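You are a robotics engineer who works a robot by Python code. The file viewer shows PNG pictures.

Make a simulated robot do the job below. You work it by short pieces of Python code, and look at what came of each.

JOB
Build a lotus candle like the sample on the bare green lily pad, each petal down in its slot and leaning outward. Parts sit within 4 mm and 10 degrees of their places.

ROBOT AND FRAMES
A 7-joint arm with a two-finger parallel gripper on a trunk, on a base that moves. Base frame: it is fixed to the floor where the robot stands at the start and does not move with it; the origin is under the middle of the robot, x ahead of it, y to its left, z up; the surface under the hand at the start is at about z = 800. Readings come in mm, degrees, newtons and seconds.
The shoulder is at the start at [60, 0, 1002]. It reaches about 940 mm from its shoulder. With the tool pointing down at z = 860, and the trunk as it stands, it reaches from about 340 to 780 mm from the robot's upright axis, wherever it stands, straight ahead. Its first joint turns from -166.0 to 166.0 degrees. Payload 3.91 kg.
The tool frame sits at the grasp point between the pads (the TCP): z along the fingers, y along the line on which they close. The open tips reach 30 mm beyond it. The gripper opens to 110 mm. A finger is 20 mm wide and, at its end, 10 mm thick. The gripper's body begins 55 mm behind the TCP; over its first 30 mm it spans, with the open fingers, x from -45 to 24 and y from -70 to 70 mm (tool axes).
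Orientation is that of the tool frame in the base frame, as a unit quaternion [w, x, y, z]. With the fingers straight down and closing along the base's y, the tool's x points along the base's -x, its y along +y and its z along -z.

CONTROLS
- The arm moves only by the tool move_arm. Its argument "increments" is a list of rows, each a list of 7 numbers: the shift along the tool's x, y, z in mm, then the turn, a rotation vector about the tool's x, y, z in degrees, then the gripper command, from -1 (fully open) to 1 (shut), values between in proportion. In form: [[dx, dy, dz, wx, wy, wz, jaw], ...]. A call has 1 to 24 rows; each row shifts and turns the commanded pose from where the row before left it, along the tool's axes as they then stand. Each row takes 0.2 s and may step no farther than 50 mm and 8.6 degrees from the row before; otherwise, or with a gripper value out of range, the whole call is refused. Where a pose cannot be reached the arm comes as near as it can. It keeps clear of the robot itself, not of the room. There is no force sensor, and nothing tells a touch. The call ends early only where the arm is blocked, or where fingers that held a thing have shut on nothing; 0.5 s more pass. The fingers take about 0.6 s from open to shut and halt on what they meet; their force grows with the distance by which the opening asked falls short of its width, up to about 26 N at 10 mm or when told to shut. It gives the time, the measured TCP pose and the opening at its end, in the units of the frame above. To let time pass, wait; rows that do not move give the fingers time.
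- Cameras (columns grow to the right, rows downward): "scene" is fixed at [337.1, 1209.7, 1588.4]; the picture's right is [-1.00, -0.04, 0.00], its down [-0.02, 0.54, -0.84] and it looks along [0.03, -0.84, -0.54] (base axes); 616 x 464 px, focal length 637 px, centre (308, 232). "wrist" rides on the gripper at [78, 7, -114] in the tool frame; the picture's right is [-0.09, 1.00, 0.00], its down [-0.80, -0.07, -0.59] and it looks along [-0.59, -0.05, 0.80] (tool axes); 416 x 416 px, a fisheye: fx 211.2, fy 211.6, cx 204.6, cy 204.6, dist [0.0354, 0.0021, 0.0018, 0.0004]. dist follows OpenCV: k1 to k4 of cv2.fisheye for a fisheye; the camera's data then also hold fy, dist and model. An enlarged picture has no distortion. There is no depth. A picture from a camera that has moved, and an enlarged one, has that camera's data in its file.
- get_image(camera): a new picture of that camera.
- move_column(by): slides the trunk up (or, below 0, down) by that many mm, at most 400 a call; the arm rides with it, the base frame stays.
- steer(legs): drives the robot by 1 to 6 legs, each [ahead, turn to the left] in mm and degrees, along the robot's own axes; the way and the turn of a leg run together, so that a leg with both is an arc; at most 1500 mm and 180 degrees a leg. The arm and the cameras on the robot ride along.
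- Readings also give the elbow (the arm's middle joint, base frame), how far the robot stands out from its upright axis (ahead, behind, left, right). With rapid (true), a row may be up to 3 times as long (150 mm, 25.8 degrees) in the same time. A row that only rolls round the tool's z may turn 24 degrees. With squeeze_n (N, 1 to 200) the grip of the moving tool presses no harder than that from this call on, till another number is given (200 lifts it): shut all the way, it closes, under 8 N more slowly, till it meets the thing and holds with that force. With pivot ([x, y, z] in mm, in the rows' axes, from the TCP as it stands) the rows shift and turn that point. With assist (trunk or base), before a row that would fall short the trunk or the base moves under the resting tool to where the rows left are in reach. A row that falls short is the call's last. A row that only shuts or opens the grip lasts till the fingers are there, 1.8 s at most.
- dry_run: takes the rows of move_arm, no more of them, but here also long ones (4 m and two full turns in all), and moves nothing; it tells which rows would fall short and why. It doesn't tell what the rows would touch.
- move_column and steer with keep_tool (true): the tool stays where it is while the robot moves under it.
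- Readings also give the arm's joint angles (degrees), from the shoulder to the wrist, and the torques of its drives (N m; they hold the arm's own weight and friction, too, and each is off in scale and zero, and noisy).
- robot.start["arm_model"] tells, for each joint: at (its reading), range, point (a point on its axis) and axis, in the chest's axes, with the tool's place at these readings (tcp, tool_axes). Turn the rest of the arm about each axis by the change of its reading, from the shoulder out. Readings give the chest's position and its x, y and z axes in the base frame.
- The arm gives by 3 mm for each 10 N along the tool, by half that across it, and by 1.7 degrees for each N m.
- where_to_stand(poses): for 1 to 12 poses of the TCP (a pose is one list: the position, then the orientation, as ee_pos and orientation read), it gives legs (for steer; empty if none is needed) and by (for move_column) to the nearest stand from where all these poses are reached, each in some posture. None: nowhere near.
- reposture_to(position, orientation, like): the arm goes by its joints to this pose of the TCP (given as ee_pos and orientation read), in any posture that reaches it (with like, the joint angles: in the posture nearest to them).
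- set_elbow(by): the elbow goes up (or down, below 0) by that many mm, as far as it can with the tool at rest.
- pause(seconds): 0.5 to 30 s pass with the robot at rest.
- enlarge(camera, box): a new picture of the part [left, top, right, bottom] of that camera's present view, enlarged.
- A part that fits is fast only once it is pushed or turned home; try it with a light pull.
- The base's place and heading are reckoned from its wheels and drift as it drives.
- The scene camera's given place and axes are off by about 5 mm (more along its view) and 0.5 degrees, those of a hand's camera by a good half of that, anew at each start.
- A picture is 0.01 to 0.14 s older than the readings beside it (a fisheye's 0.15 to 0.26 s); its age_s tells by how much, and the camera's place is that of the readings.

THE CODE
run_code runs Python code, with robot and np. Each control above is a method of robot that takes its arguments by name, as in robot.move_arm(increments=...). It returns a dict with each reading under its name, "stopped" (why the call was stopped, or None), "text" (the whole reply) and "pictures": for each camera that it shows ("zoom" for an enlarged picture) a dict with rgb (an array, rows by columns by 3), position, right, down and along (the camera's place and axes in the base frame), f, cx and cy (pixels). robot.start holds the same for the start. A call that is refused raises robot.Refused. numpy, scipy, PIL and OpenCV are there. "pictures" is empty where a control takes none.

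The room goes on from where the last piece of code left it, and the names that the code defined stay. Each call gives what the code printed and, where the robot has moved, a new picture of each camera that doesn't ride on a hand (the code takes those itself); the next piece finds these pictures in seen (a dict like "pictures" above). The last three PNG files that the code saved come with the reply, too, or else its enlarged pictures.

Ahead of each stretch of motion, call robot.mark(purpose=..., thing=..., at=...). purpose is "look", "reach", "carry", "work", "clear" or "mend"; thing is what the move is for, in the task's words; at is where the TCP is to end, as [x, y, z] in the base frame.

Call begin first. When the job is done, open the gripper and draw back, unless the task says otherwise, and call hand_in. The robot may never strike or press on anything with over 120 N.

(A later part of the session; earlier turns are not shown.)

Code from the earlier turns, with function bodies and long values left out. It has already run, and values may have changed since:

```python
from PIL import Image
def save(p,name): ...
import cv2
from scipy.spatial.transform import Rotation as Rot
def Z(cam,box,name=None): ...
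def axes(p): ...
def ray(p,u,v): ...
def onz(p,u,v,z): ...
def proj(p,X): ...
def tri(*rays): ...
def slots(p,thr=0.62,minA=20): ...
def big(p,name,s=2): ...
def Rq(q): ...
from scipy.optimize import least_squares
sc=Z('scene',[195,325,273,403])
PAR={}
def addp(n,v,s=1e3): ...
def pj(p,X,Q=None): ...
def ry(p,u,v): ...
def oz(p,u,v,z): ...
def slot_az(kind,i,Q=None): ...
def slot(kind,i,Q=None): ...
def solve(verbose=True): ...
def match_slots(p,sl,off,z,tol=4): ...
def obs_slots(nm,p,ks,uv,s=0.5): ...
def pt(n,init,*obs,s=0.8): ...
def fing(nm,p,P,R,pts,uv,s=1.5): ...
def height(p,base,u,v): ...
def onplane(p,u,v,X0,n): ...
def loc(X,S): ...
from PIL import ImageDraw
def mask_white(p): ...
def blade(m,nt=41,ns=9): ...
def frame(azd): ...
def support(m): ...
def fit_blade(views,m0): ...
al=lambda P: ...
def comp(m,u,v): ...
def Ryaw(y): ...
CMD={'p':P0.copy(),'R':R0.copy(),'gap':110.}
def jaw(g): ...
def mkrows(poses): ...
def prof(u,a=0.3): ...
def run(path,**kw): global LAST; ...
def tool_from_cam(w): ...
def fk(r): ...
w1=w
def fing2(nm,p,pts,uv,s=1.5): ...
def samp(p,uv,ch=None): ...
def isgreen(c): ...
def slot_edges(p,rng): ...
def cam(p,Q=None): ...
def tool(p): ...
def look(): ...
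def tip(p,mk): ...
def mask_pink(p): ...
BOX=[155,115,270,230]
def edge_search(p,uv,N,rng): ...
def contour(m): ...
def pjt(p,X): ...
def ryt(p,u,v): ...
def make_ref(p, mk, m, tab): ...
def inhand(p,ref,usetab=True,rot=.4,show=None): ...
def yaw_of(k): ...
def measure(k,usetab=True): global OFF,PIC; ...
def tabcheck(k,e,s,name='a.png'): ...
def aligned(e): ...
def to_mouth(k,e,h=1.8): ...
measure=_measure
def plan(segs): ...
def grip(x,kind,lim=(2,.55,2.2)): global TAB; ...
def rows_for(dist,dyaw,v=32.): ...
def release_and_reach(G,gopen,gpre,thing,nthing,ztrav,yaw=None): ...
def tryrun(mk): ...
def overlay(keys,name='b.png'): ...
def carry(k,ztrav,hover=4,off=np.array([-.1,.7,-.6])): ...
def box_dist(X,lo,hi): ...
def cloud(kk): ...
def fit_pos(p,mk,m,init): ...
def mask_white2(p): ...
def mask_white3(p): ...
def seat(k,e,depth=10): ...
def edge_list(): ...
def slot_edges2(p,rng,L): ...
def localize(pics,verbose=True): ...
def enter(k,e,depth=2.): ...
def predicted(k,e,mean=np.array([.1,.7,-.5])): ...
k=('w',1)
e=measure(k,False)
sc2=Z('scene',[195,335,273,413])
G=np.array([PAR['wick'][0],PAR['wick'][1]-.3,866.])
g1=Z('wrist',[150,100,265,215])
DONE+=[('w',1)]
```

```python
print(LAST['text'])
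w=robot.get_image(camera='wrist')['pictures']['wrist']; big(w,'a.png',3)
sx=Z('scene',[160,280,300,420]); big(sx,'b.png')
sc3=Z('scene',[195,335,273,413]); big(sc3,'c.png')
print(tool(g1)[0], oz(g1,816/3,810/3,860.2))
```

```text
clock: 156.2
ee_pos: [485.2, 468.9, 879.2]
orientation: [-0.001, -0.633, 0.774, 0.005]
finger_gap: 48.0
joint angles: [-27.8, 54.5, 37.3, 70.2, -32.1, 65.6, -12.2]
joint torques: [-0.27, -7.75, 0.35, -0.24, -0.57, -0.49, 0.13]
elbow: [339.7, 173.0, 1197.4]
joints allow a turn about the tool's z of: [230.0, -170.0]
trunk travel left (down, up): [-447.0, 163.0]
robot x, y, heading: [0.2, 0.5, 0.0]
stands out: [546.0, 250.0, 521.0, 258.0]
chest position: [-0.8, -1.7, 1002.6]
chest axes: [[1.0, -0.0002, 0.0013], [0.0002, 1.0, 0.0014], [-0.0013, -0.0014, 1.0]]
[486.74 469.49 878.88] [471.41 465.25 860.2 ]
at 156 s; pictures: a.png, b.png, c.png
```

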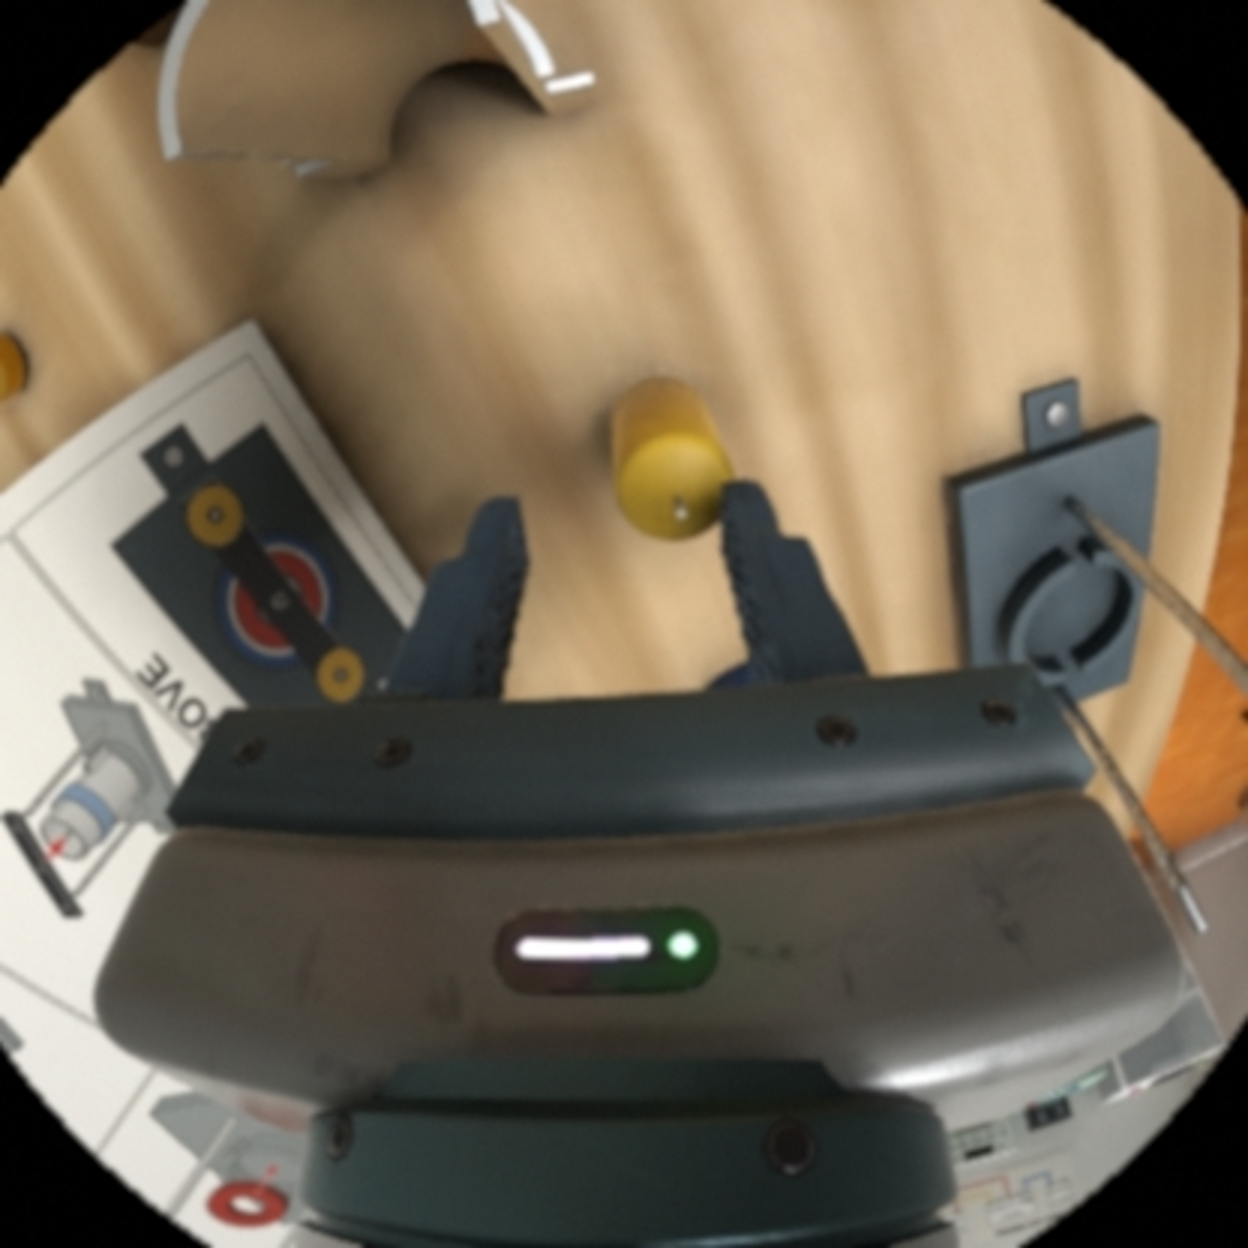

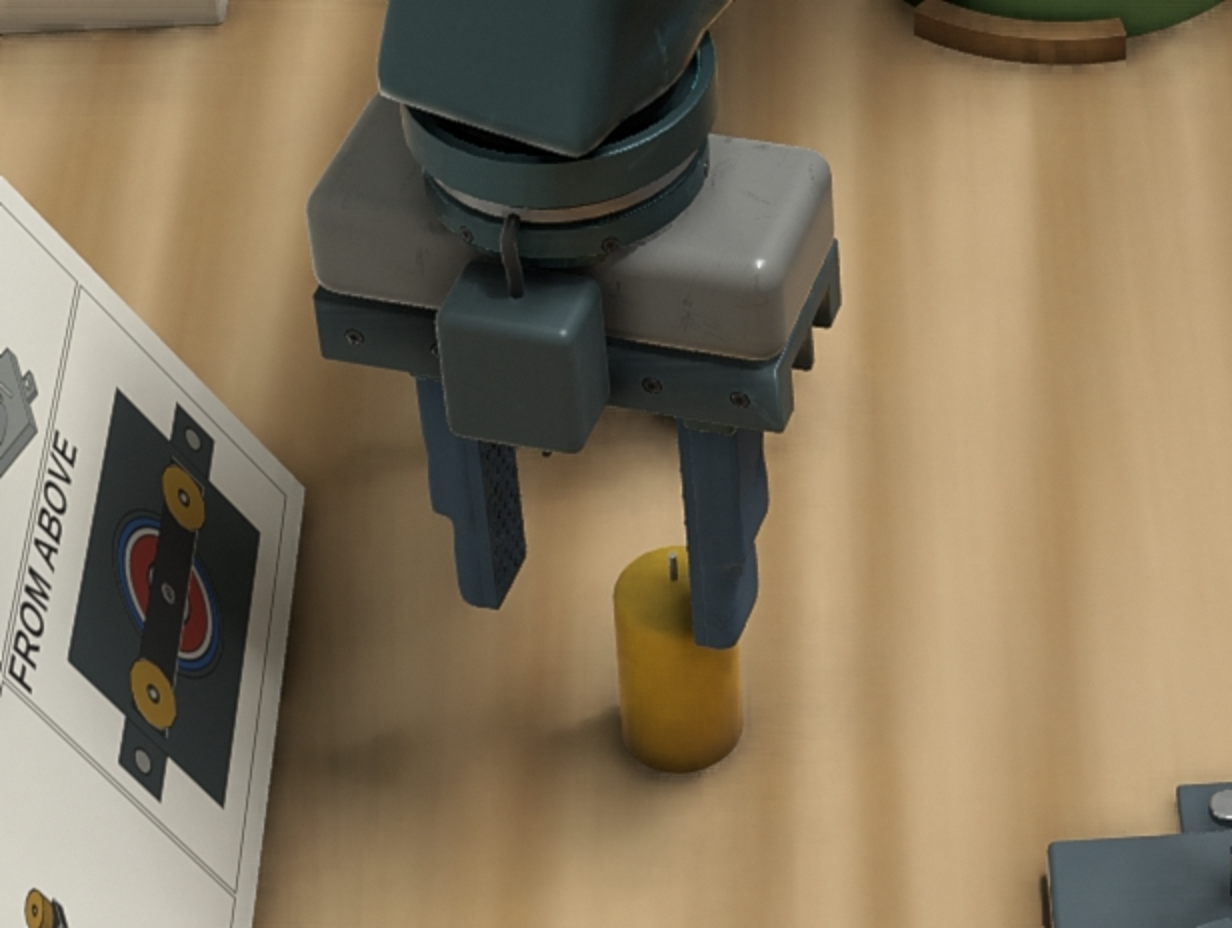

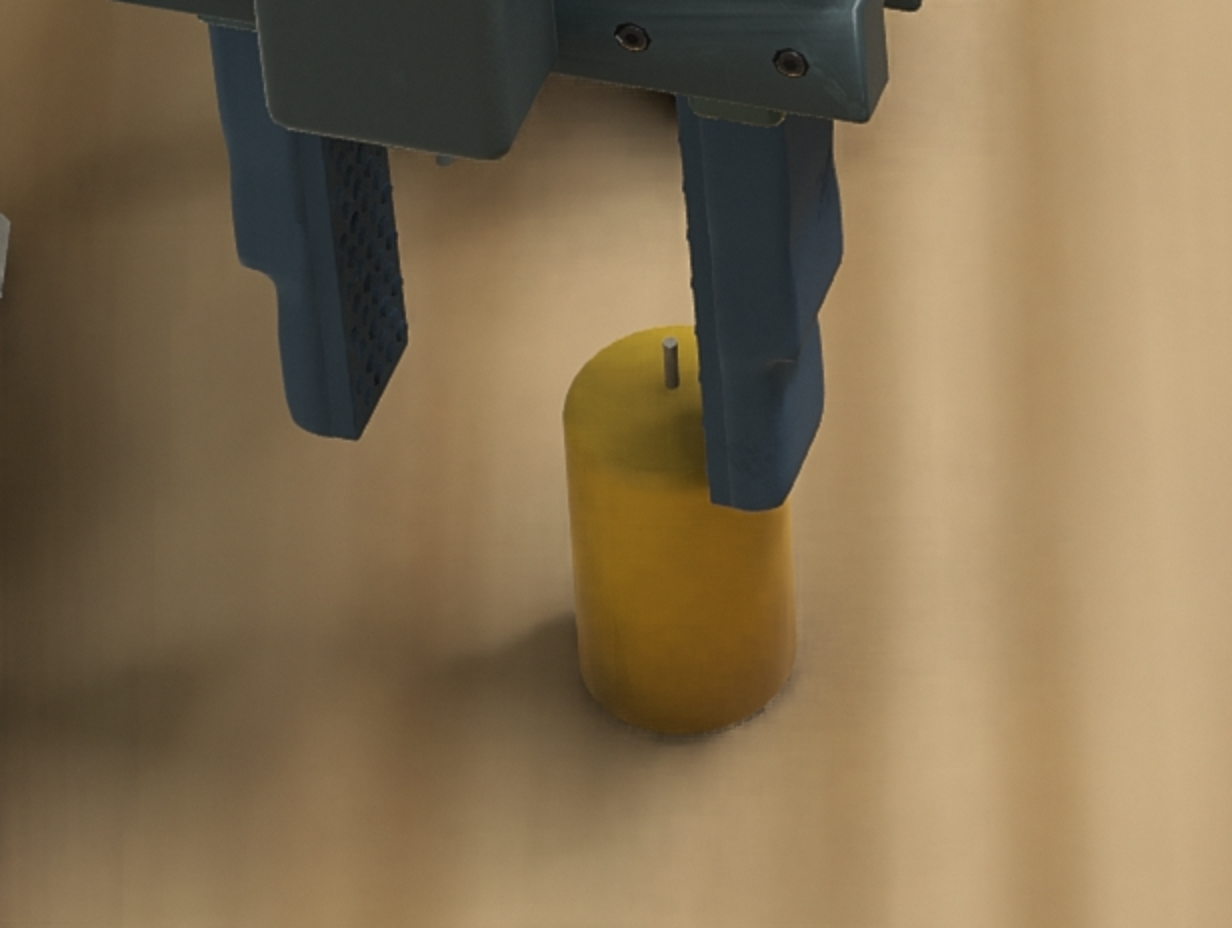

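```python
def ozf(p,u,v,z):
    o,A=cam(p); K=np.array([[p['f'],0,p['cx']],[0,p['fy'],p['cy']],[0,0,1]])
    x=cv2.fisheye.undistortPoints(np.array([[[u,v]]],float),K,np.array(p['dist'],float))[0,0]; d=A@np.array([x[0],x[1],1]); return o+d*(z-o[2])/d[2]
print('mould top corner now',ozf(w,172/3,158/3,899.3),'before',ozf(w1,750/2,267/2,899.3))
print('flange now',ozf(w,594/3,80/3,833),ozf(w,549/3,92/3,833),'before',oz(sc,818/2,117/2,833),oz(sc,750/2,114/2,833))
Cn,er_=tri(ry(g1,816/3,810/3),ry(sc3,670/2,344/2)); print(Cn,er_)
G=np.array([Cn[0],Cn[1],866.])
robot.mark(purpose='mend',thing='candle',at=(G+[0,0,30]).tolist())
d=G-CMD['p']
r=run(plan([([0,0,30],0,0,0,5),([d[0],d[1],0],0,8,4,7)]))
g1=Z('wrist',[150,100,265,215]); big(g1,'a.png',3)
sc3=Z('scene',[195,335,273,413]); big(sc3,'c.png'); print(r['joint torques'])
```

```text
mould top corner now [524.02 364.24 899.3 ] before [523.08 361.07 899.3 ]
flange now [463.47 367.82 833.  ] [473.62 367.47 833.  ] before [463.35 366.8  833.  ] [473.41 366.59 833.  ]
[471.19 465.39 859.9 ] [0.23, 0.23]
cmd [471.19 465.39 896.  ] 78.7 err [-1.49  0.11 -0.8 ] [ 0.07 -0.09 -0.15] gap 54.3 t 158.1
[-0.39, -22.55, 4.96, -7.6, -0.06, 0.1, 0.1]
at 158 s; pictures: scene, a.png, c.png
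```

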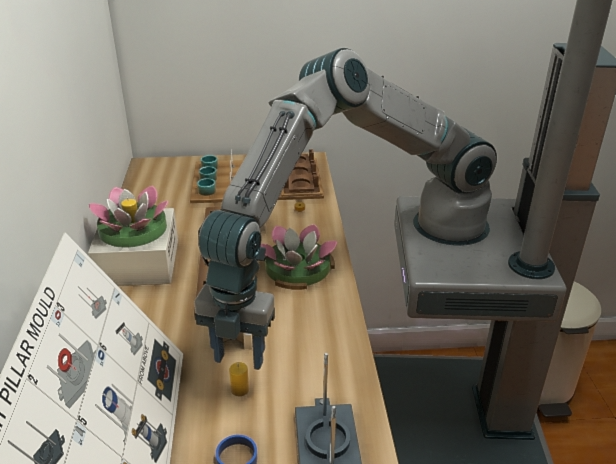

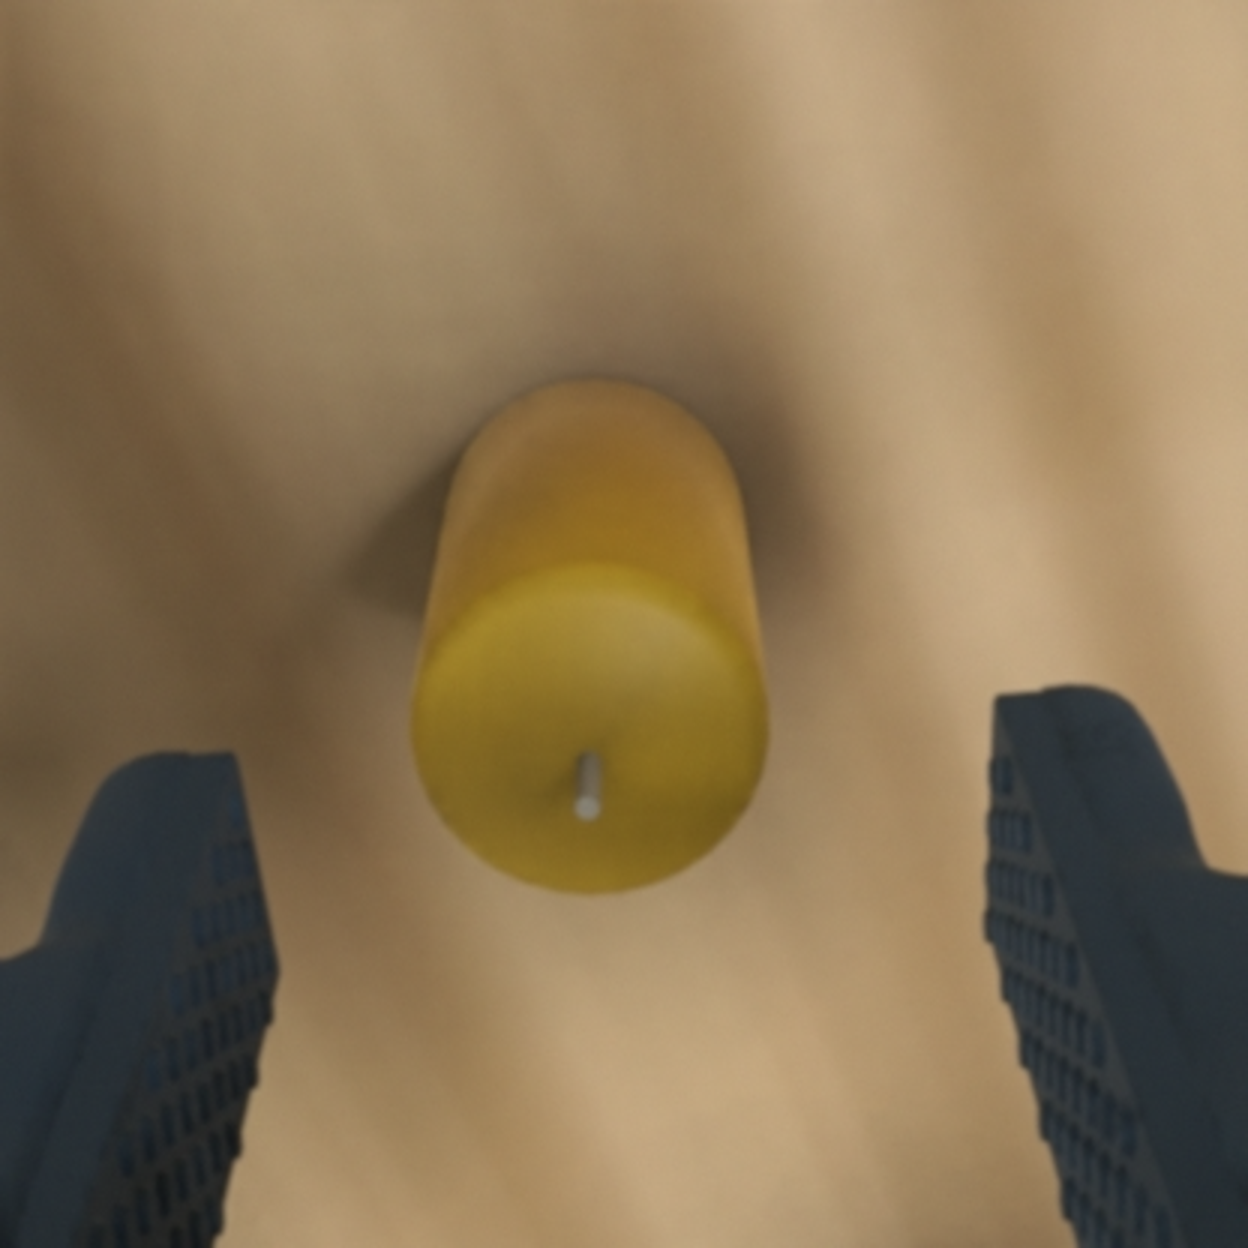

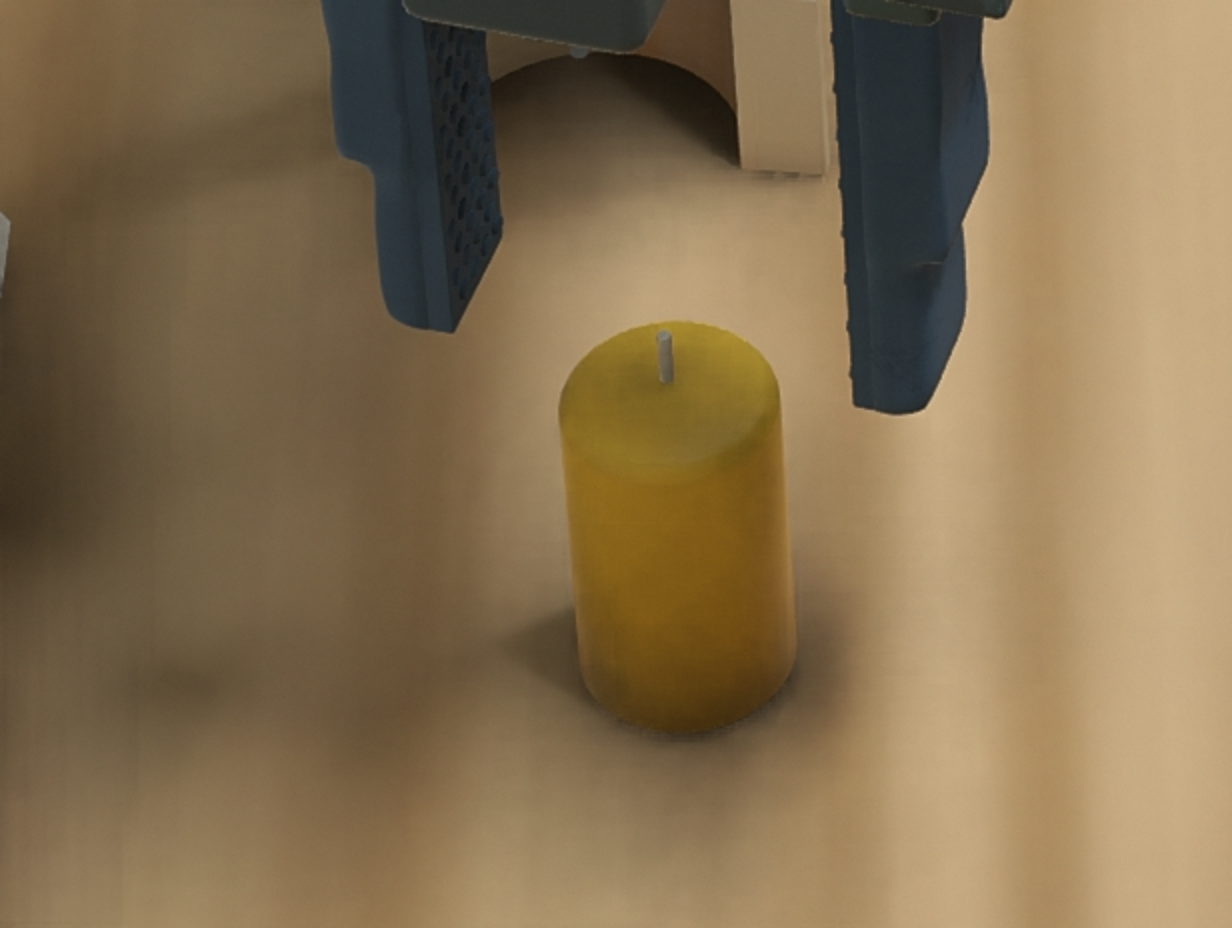

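```python
Cn,er_=tri(ry(g1,588/3,806/3),ry(sc3,664/2,337/2)); P,R=tool(g1); print(Cn,er_,(Cn-P)@R,P-CMD['p'])
d=np.r_[(Cn-P)[:2],-30]
robot.mark(purpose='reach',thing='candle',at=(CMD['p']+d).tolist())
r=run(plan([([d[0],d[1],0],0,0,0,2),([0,0,d[2]],0,0,0,5)]))
g1=Z('wrist',BOX); big(g1,'a.png',3)
sc3=Z('scene',[195,335,273,413]); big(sc3,'c.png'); print(pjt(g1,[0,0,5.7])*3)
```

```text
[472.08 462.51 858.28] [0.15, 0.15] [ 0.33 -2.71 35.26] [-1.75 -1.97 -2.46]
cmd [473.83 464.47 866.  ] 78.7 err [-2.43 -1.47 -1.2 ] [ 0.07 -0.09 -0.15] gap 54.3 t 159.6
[[567.06 854.36]]
at 160 s; pictures: scene, a.png, c.png
```

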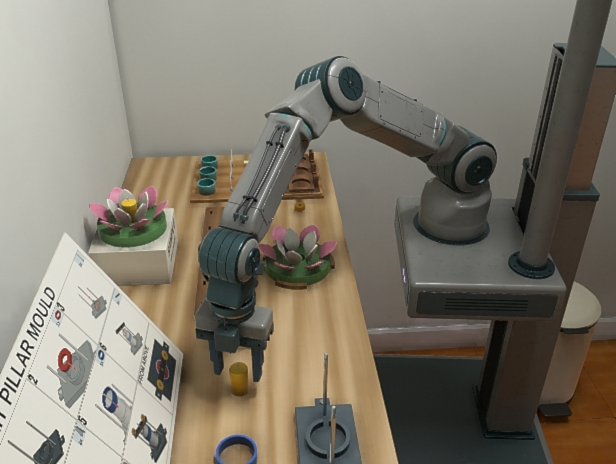

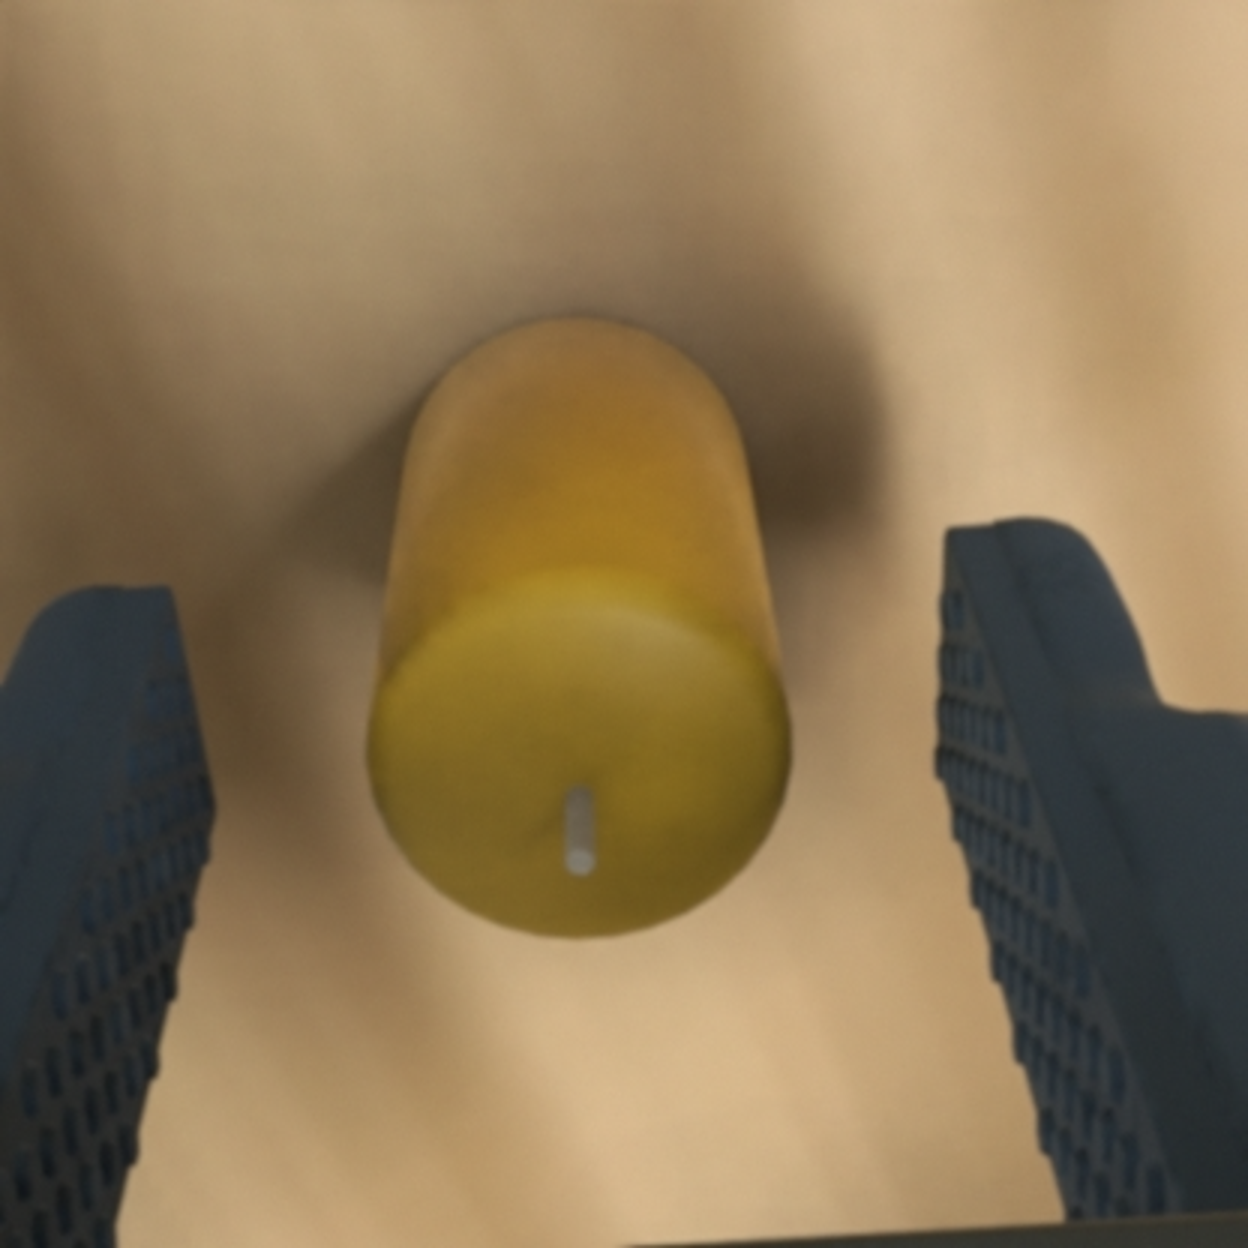

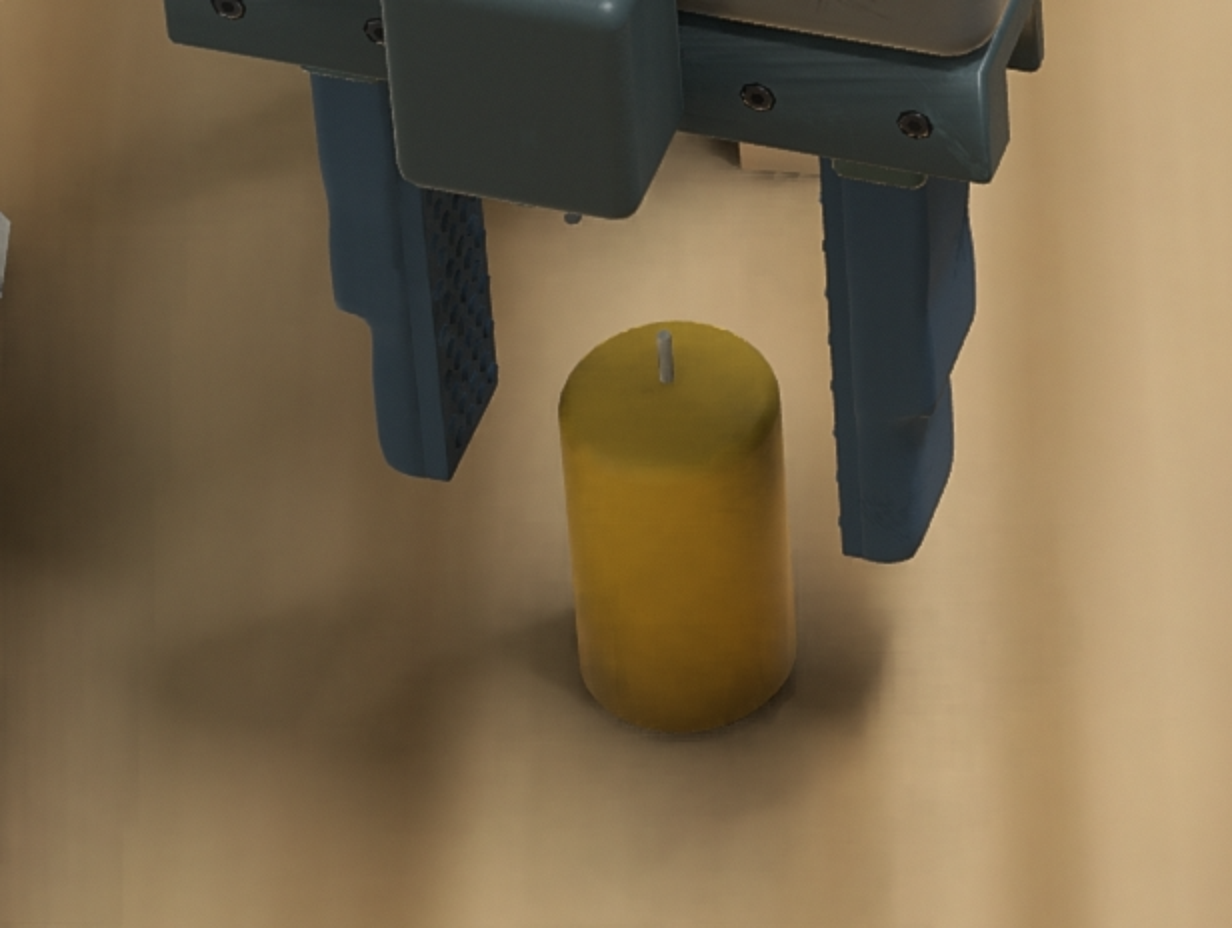

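```python
r=run([(CMD['p'],CMD['yaw'],0)],squeeze_n=12)
g2=Z('wrist',BOX)
def cyl(x):
    # x: bottom centre (tool), tilt about x,y (deg), radius, height
    th=np.radians(np.arange(0,360,3)); Rr,H=x[5],x[6]
    pr=[(Rr-.6,0),(Rr,.6)]+[(Rr-2.5+2.5*np.cos(a),H-2.5+2.5*np.sin(a)) for a in np.radians([0,15,30,45,60,90])]
    X=np.concatenate([np.c_[r_*np.cos(th),r_*np.sin(th),-h*np.ones_like(th)] for r_,h in pr])
    return X@Rot.from_rotvec(np.radians([x[3],x[4],0])).as_matrix().T+x[:3]
def fit_cyl(p,x0,sd,show=None):
    x=x0.copy()
    for rng in (8,4,3):
        U=pjt(p,cyl(x)); hull=cv2.convexHull(U.astype('float32'),returnPoints=False)[:,0]; I=[];J=[];T=[]
        for i,j in zip(hull,np.roll(hull,-1)):
            n=max(1,int(np.linalg.norm(U[i]-U[j])/3))
            for t in (np.arange(n)+.5)/n: I.append(i);J.append(j);T.append(t)
        T=np.array(T)[:,None]; f=lambda U:U[I]*(1-T)+U[J]*T; t=U[J]-U[I]; t/=np.linalg.norm(t,axis=1)[:,None]; N=np.c_[t[:,1],-t[:,0]]
        uv=edge_search(p,f(U),N,rng)
        S=least_squares(lambda x:np.r_[(x-x0)/sd,((f(pjt(p,cyl(x)))-uv)*N).sum(1)/.8],x,loss='soft_l1'); x=S.x
    print('cyl',x,'med',np.median(abs(S.fun[7:]))*.8)
    if show:
        im=Image.fromarray(p['rgb']).resize((1248,1248),Image.BICUBIC); dr=ImageDraw.Draw(im)
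        for u,v in f(pjt(p,cyl(x)))*3: dr.ellipse([u-1,v-1,u+1,v+1],fill=(255,0,0))
        im.save(show)
    return x
xc=fit_cyl(g2,np.array([0,0,66,0,0,14.8,51.5]),np.array([2,1,.7,.2,.4,.15,1]),'a.png')
sc4=Z('scene',[195,335,273,413]); big(sc4,'c.png')
```

```text
cmd [473.83 464.47 866.  ] 78.7 err [-2.83 -1.57 -1.  ] [-0.09 -0.07 -0.15] gap 29.0 t 161.6
cyl [-0.66 -0.18 65.83  0.09 -0.37 15.01 49.91] med 0.25029084141421987
at 162 s; pictures: scene, a.png, c.png
```

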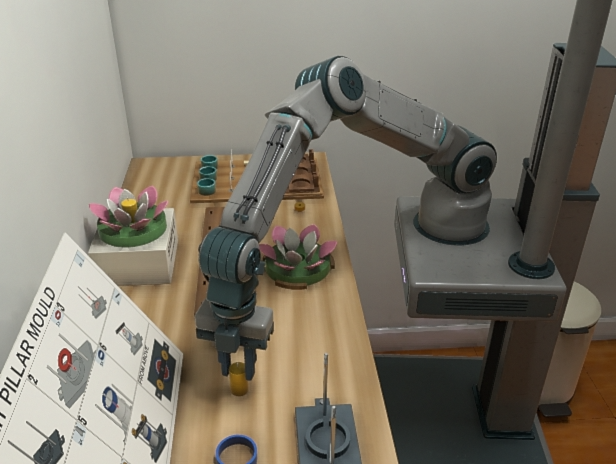

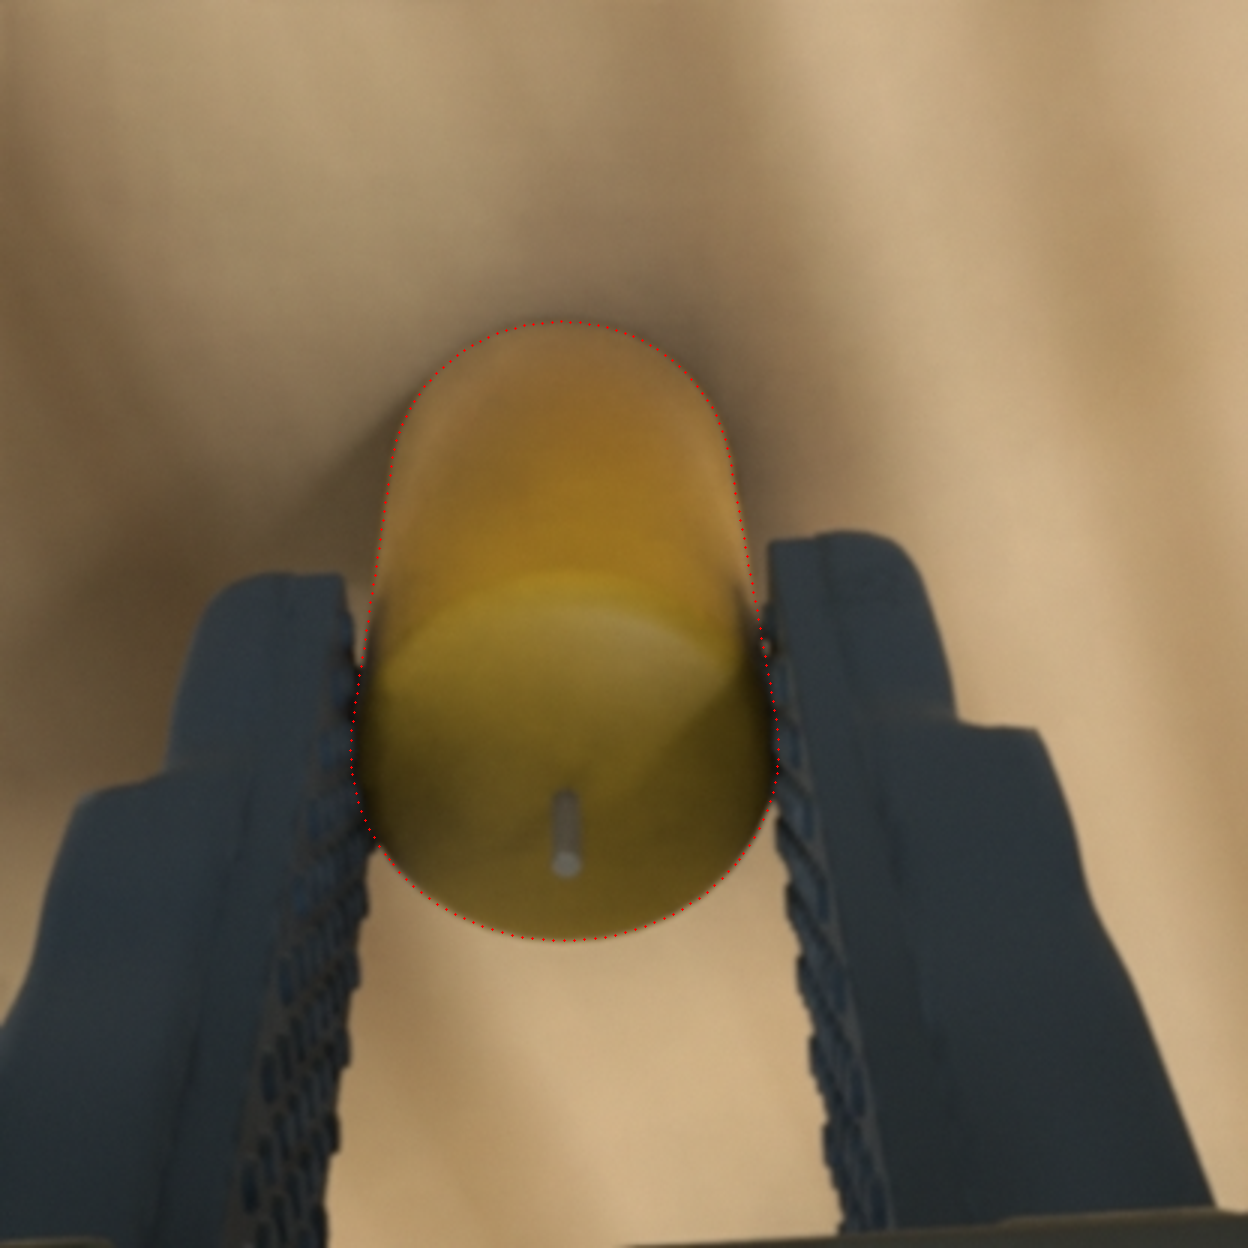

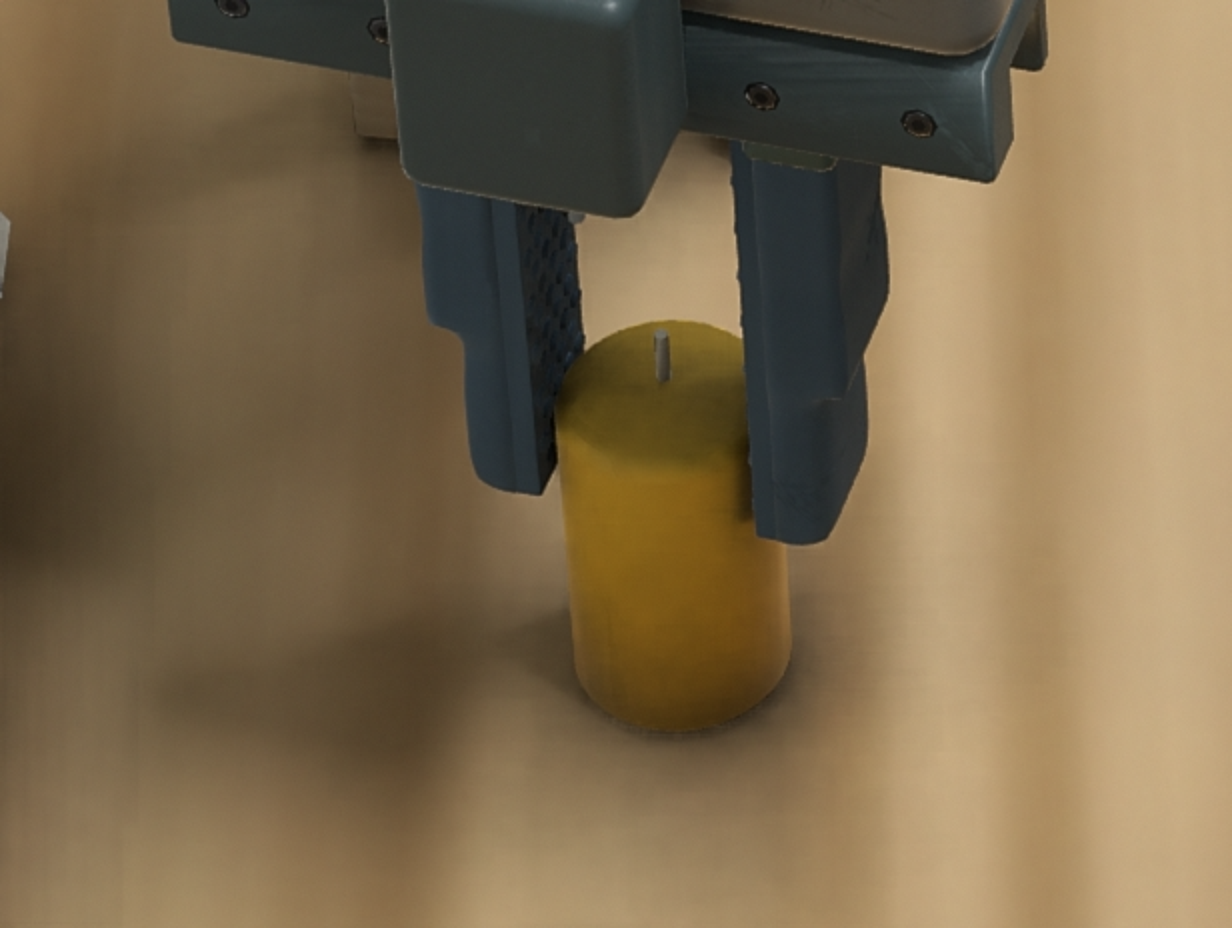

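```python
C=PAR['pad'][:3].copy(); T=C-CMD['R']@xc[:3]-[0,0,11.5]
robot.mark(purpose='carry',thing='candle',at=T.tolist())
H=T+[0,0,11.5+56]-np.array([0,.4,-.3]); d=H-CMD['p']; up=978-CMD['p'][2]
r=run(plan([([0,0,up],0,0,0,7),([d[0],d[1],0],0,0,4.5,18.5),([0,0,d[2]-up],0,0,15,20)]))
c=Z('wrist',BOX); a=Z('wrist',[160,85,255,180]); big(a,'a.png',3)
xc=fit_cyl(c,xc,np.array([1,1,.4,.2,.4,.05,.1]))
localize([a,c]); P,R=tool(a); print(P-CMD['p'],P+R@xc[:3]-C)
overlay(DONE);
```

```text
cmd [394.14 114.34 944.95] 78.7 err [-0.54 -0.04 -2.15] [-0.09 -0.07 -0.15] gap 29.0 t 166.1
cyl [-0.68 -0.13 65.71  0.02 -0.54 15.04 49.91] med 0.20201619114652314
loc [ 0.37  0.08  1.76  0.01 -0.01 -0.04  0.33  0.33] n [22, 20] med 0.035
[-0.18 -0.1   0.5 ] [-0.15 -0.77 56.92]
at 166 s; pictures: scene, a.png, b.png
```

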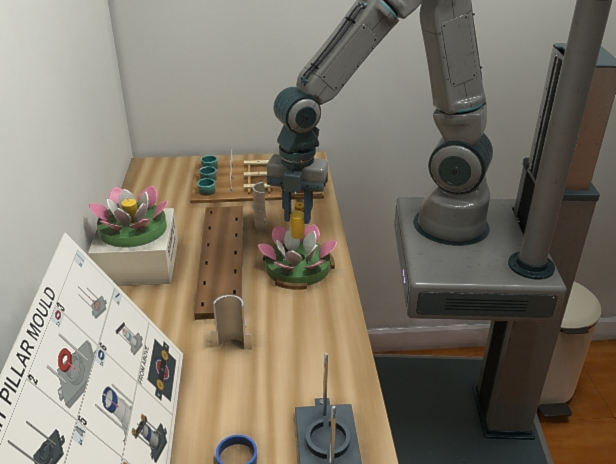

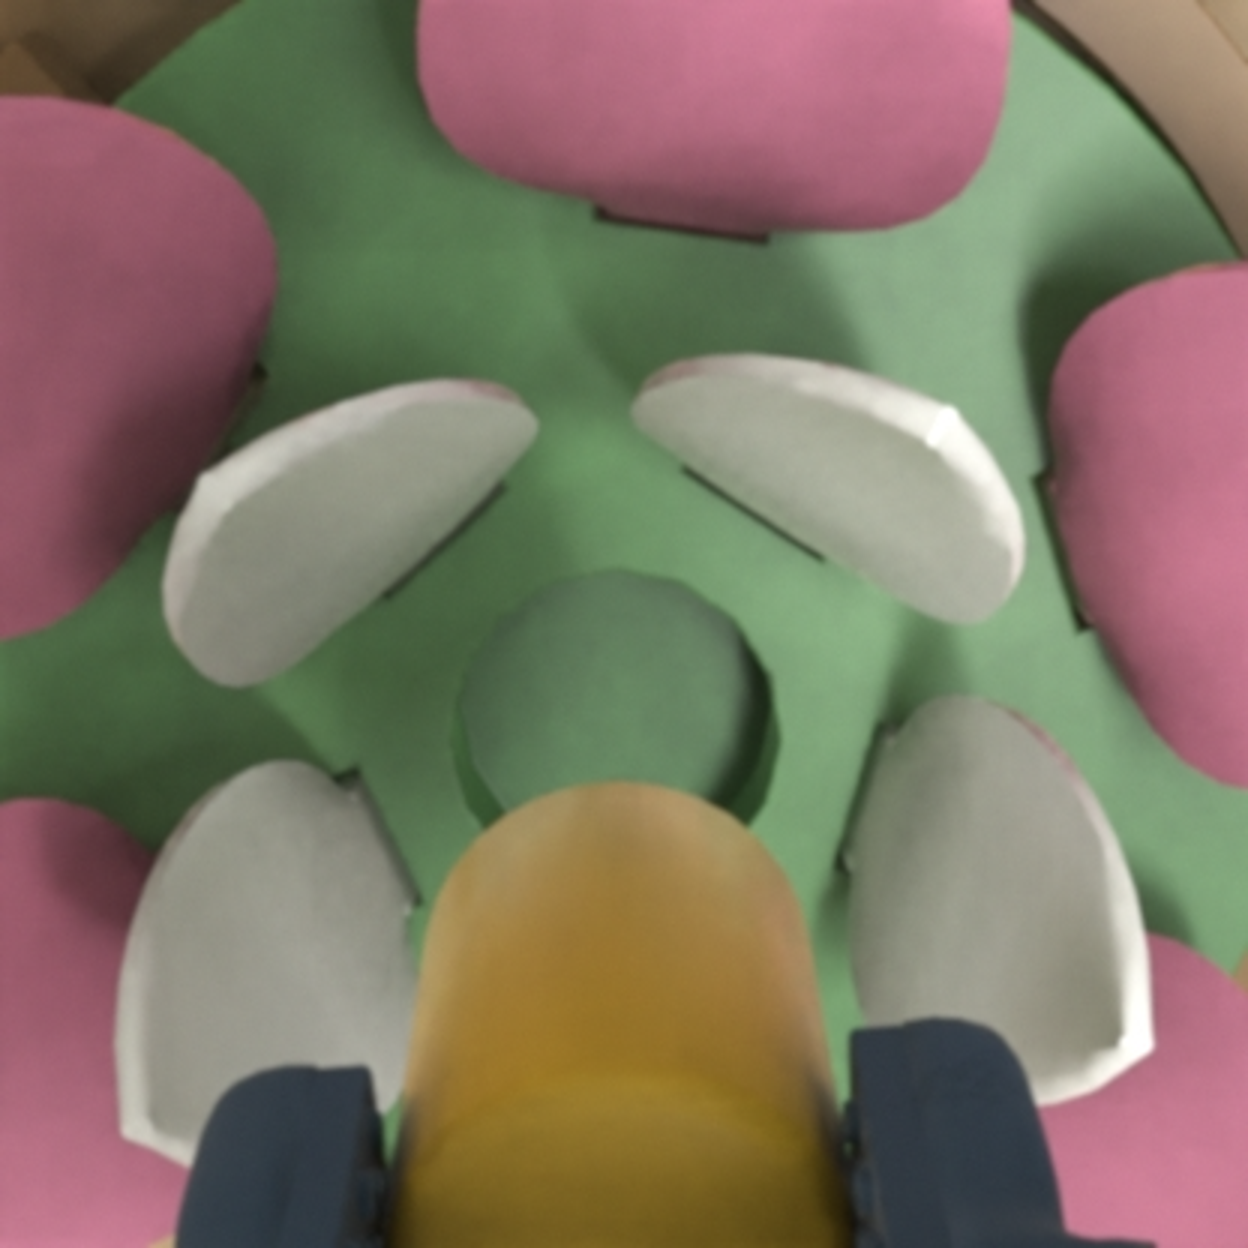

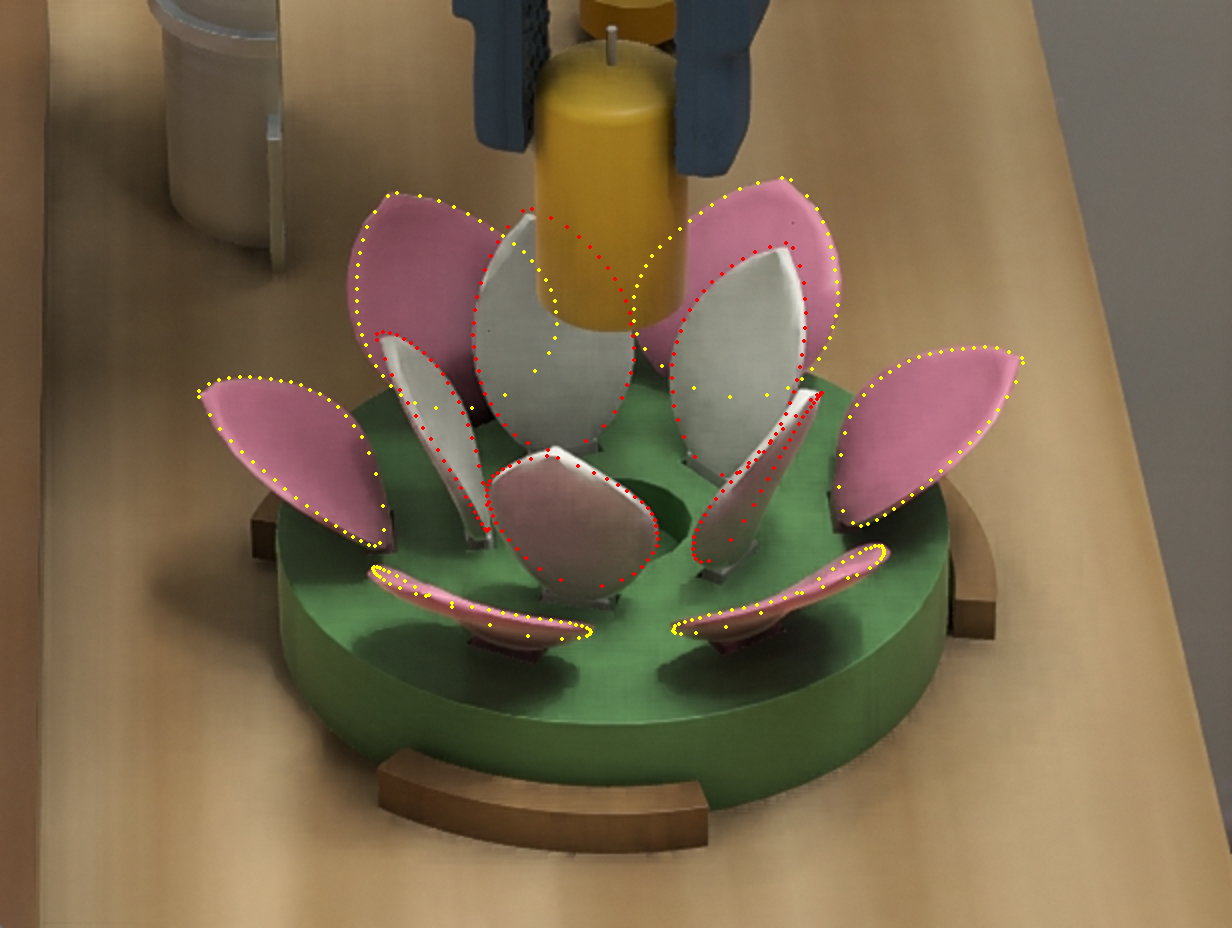

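```python
r=run(plan([([.1,.55,0],0,0,0,2),([0,0,-52.5],0,0,0,6)]))
c=Z('wrist',BOX); a=Z('wrist',[160,95,255,190]); big(a,'a.png',3)
xc=fit_cyl(c,xc,np.array([1,1,.4,.2,.4,.05,.1]))
P,R=tool(a); print(P-CMD['p'],P+R@xc[:3]-C)
s=Z('scene',[259,209,337,287]); big(s,'b.png')
```

```text
cmd [394.24 114.89 892.45] 78.7 err [-1.54  0.01 -0.65] [ 0.07 -0.09 -0.15] gap 29.0 t 167.8
cyl [-0.61 -0.13 65.64 -0.03 -0.47 15.05 49.91] med 0.2650439636192342
[-1.03 -1.86 -2.12] [-0.87 -1.94  1.87]
at 168 s; pictures: scene, a.png, b.png
```

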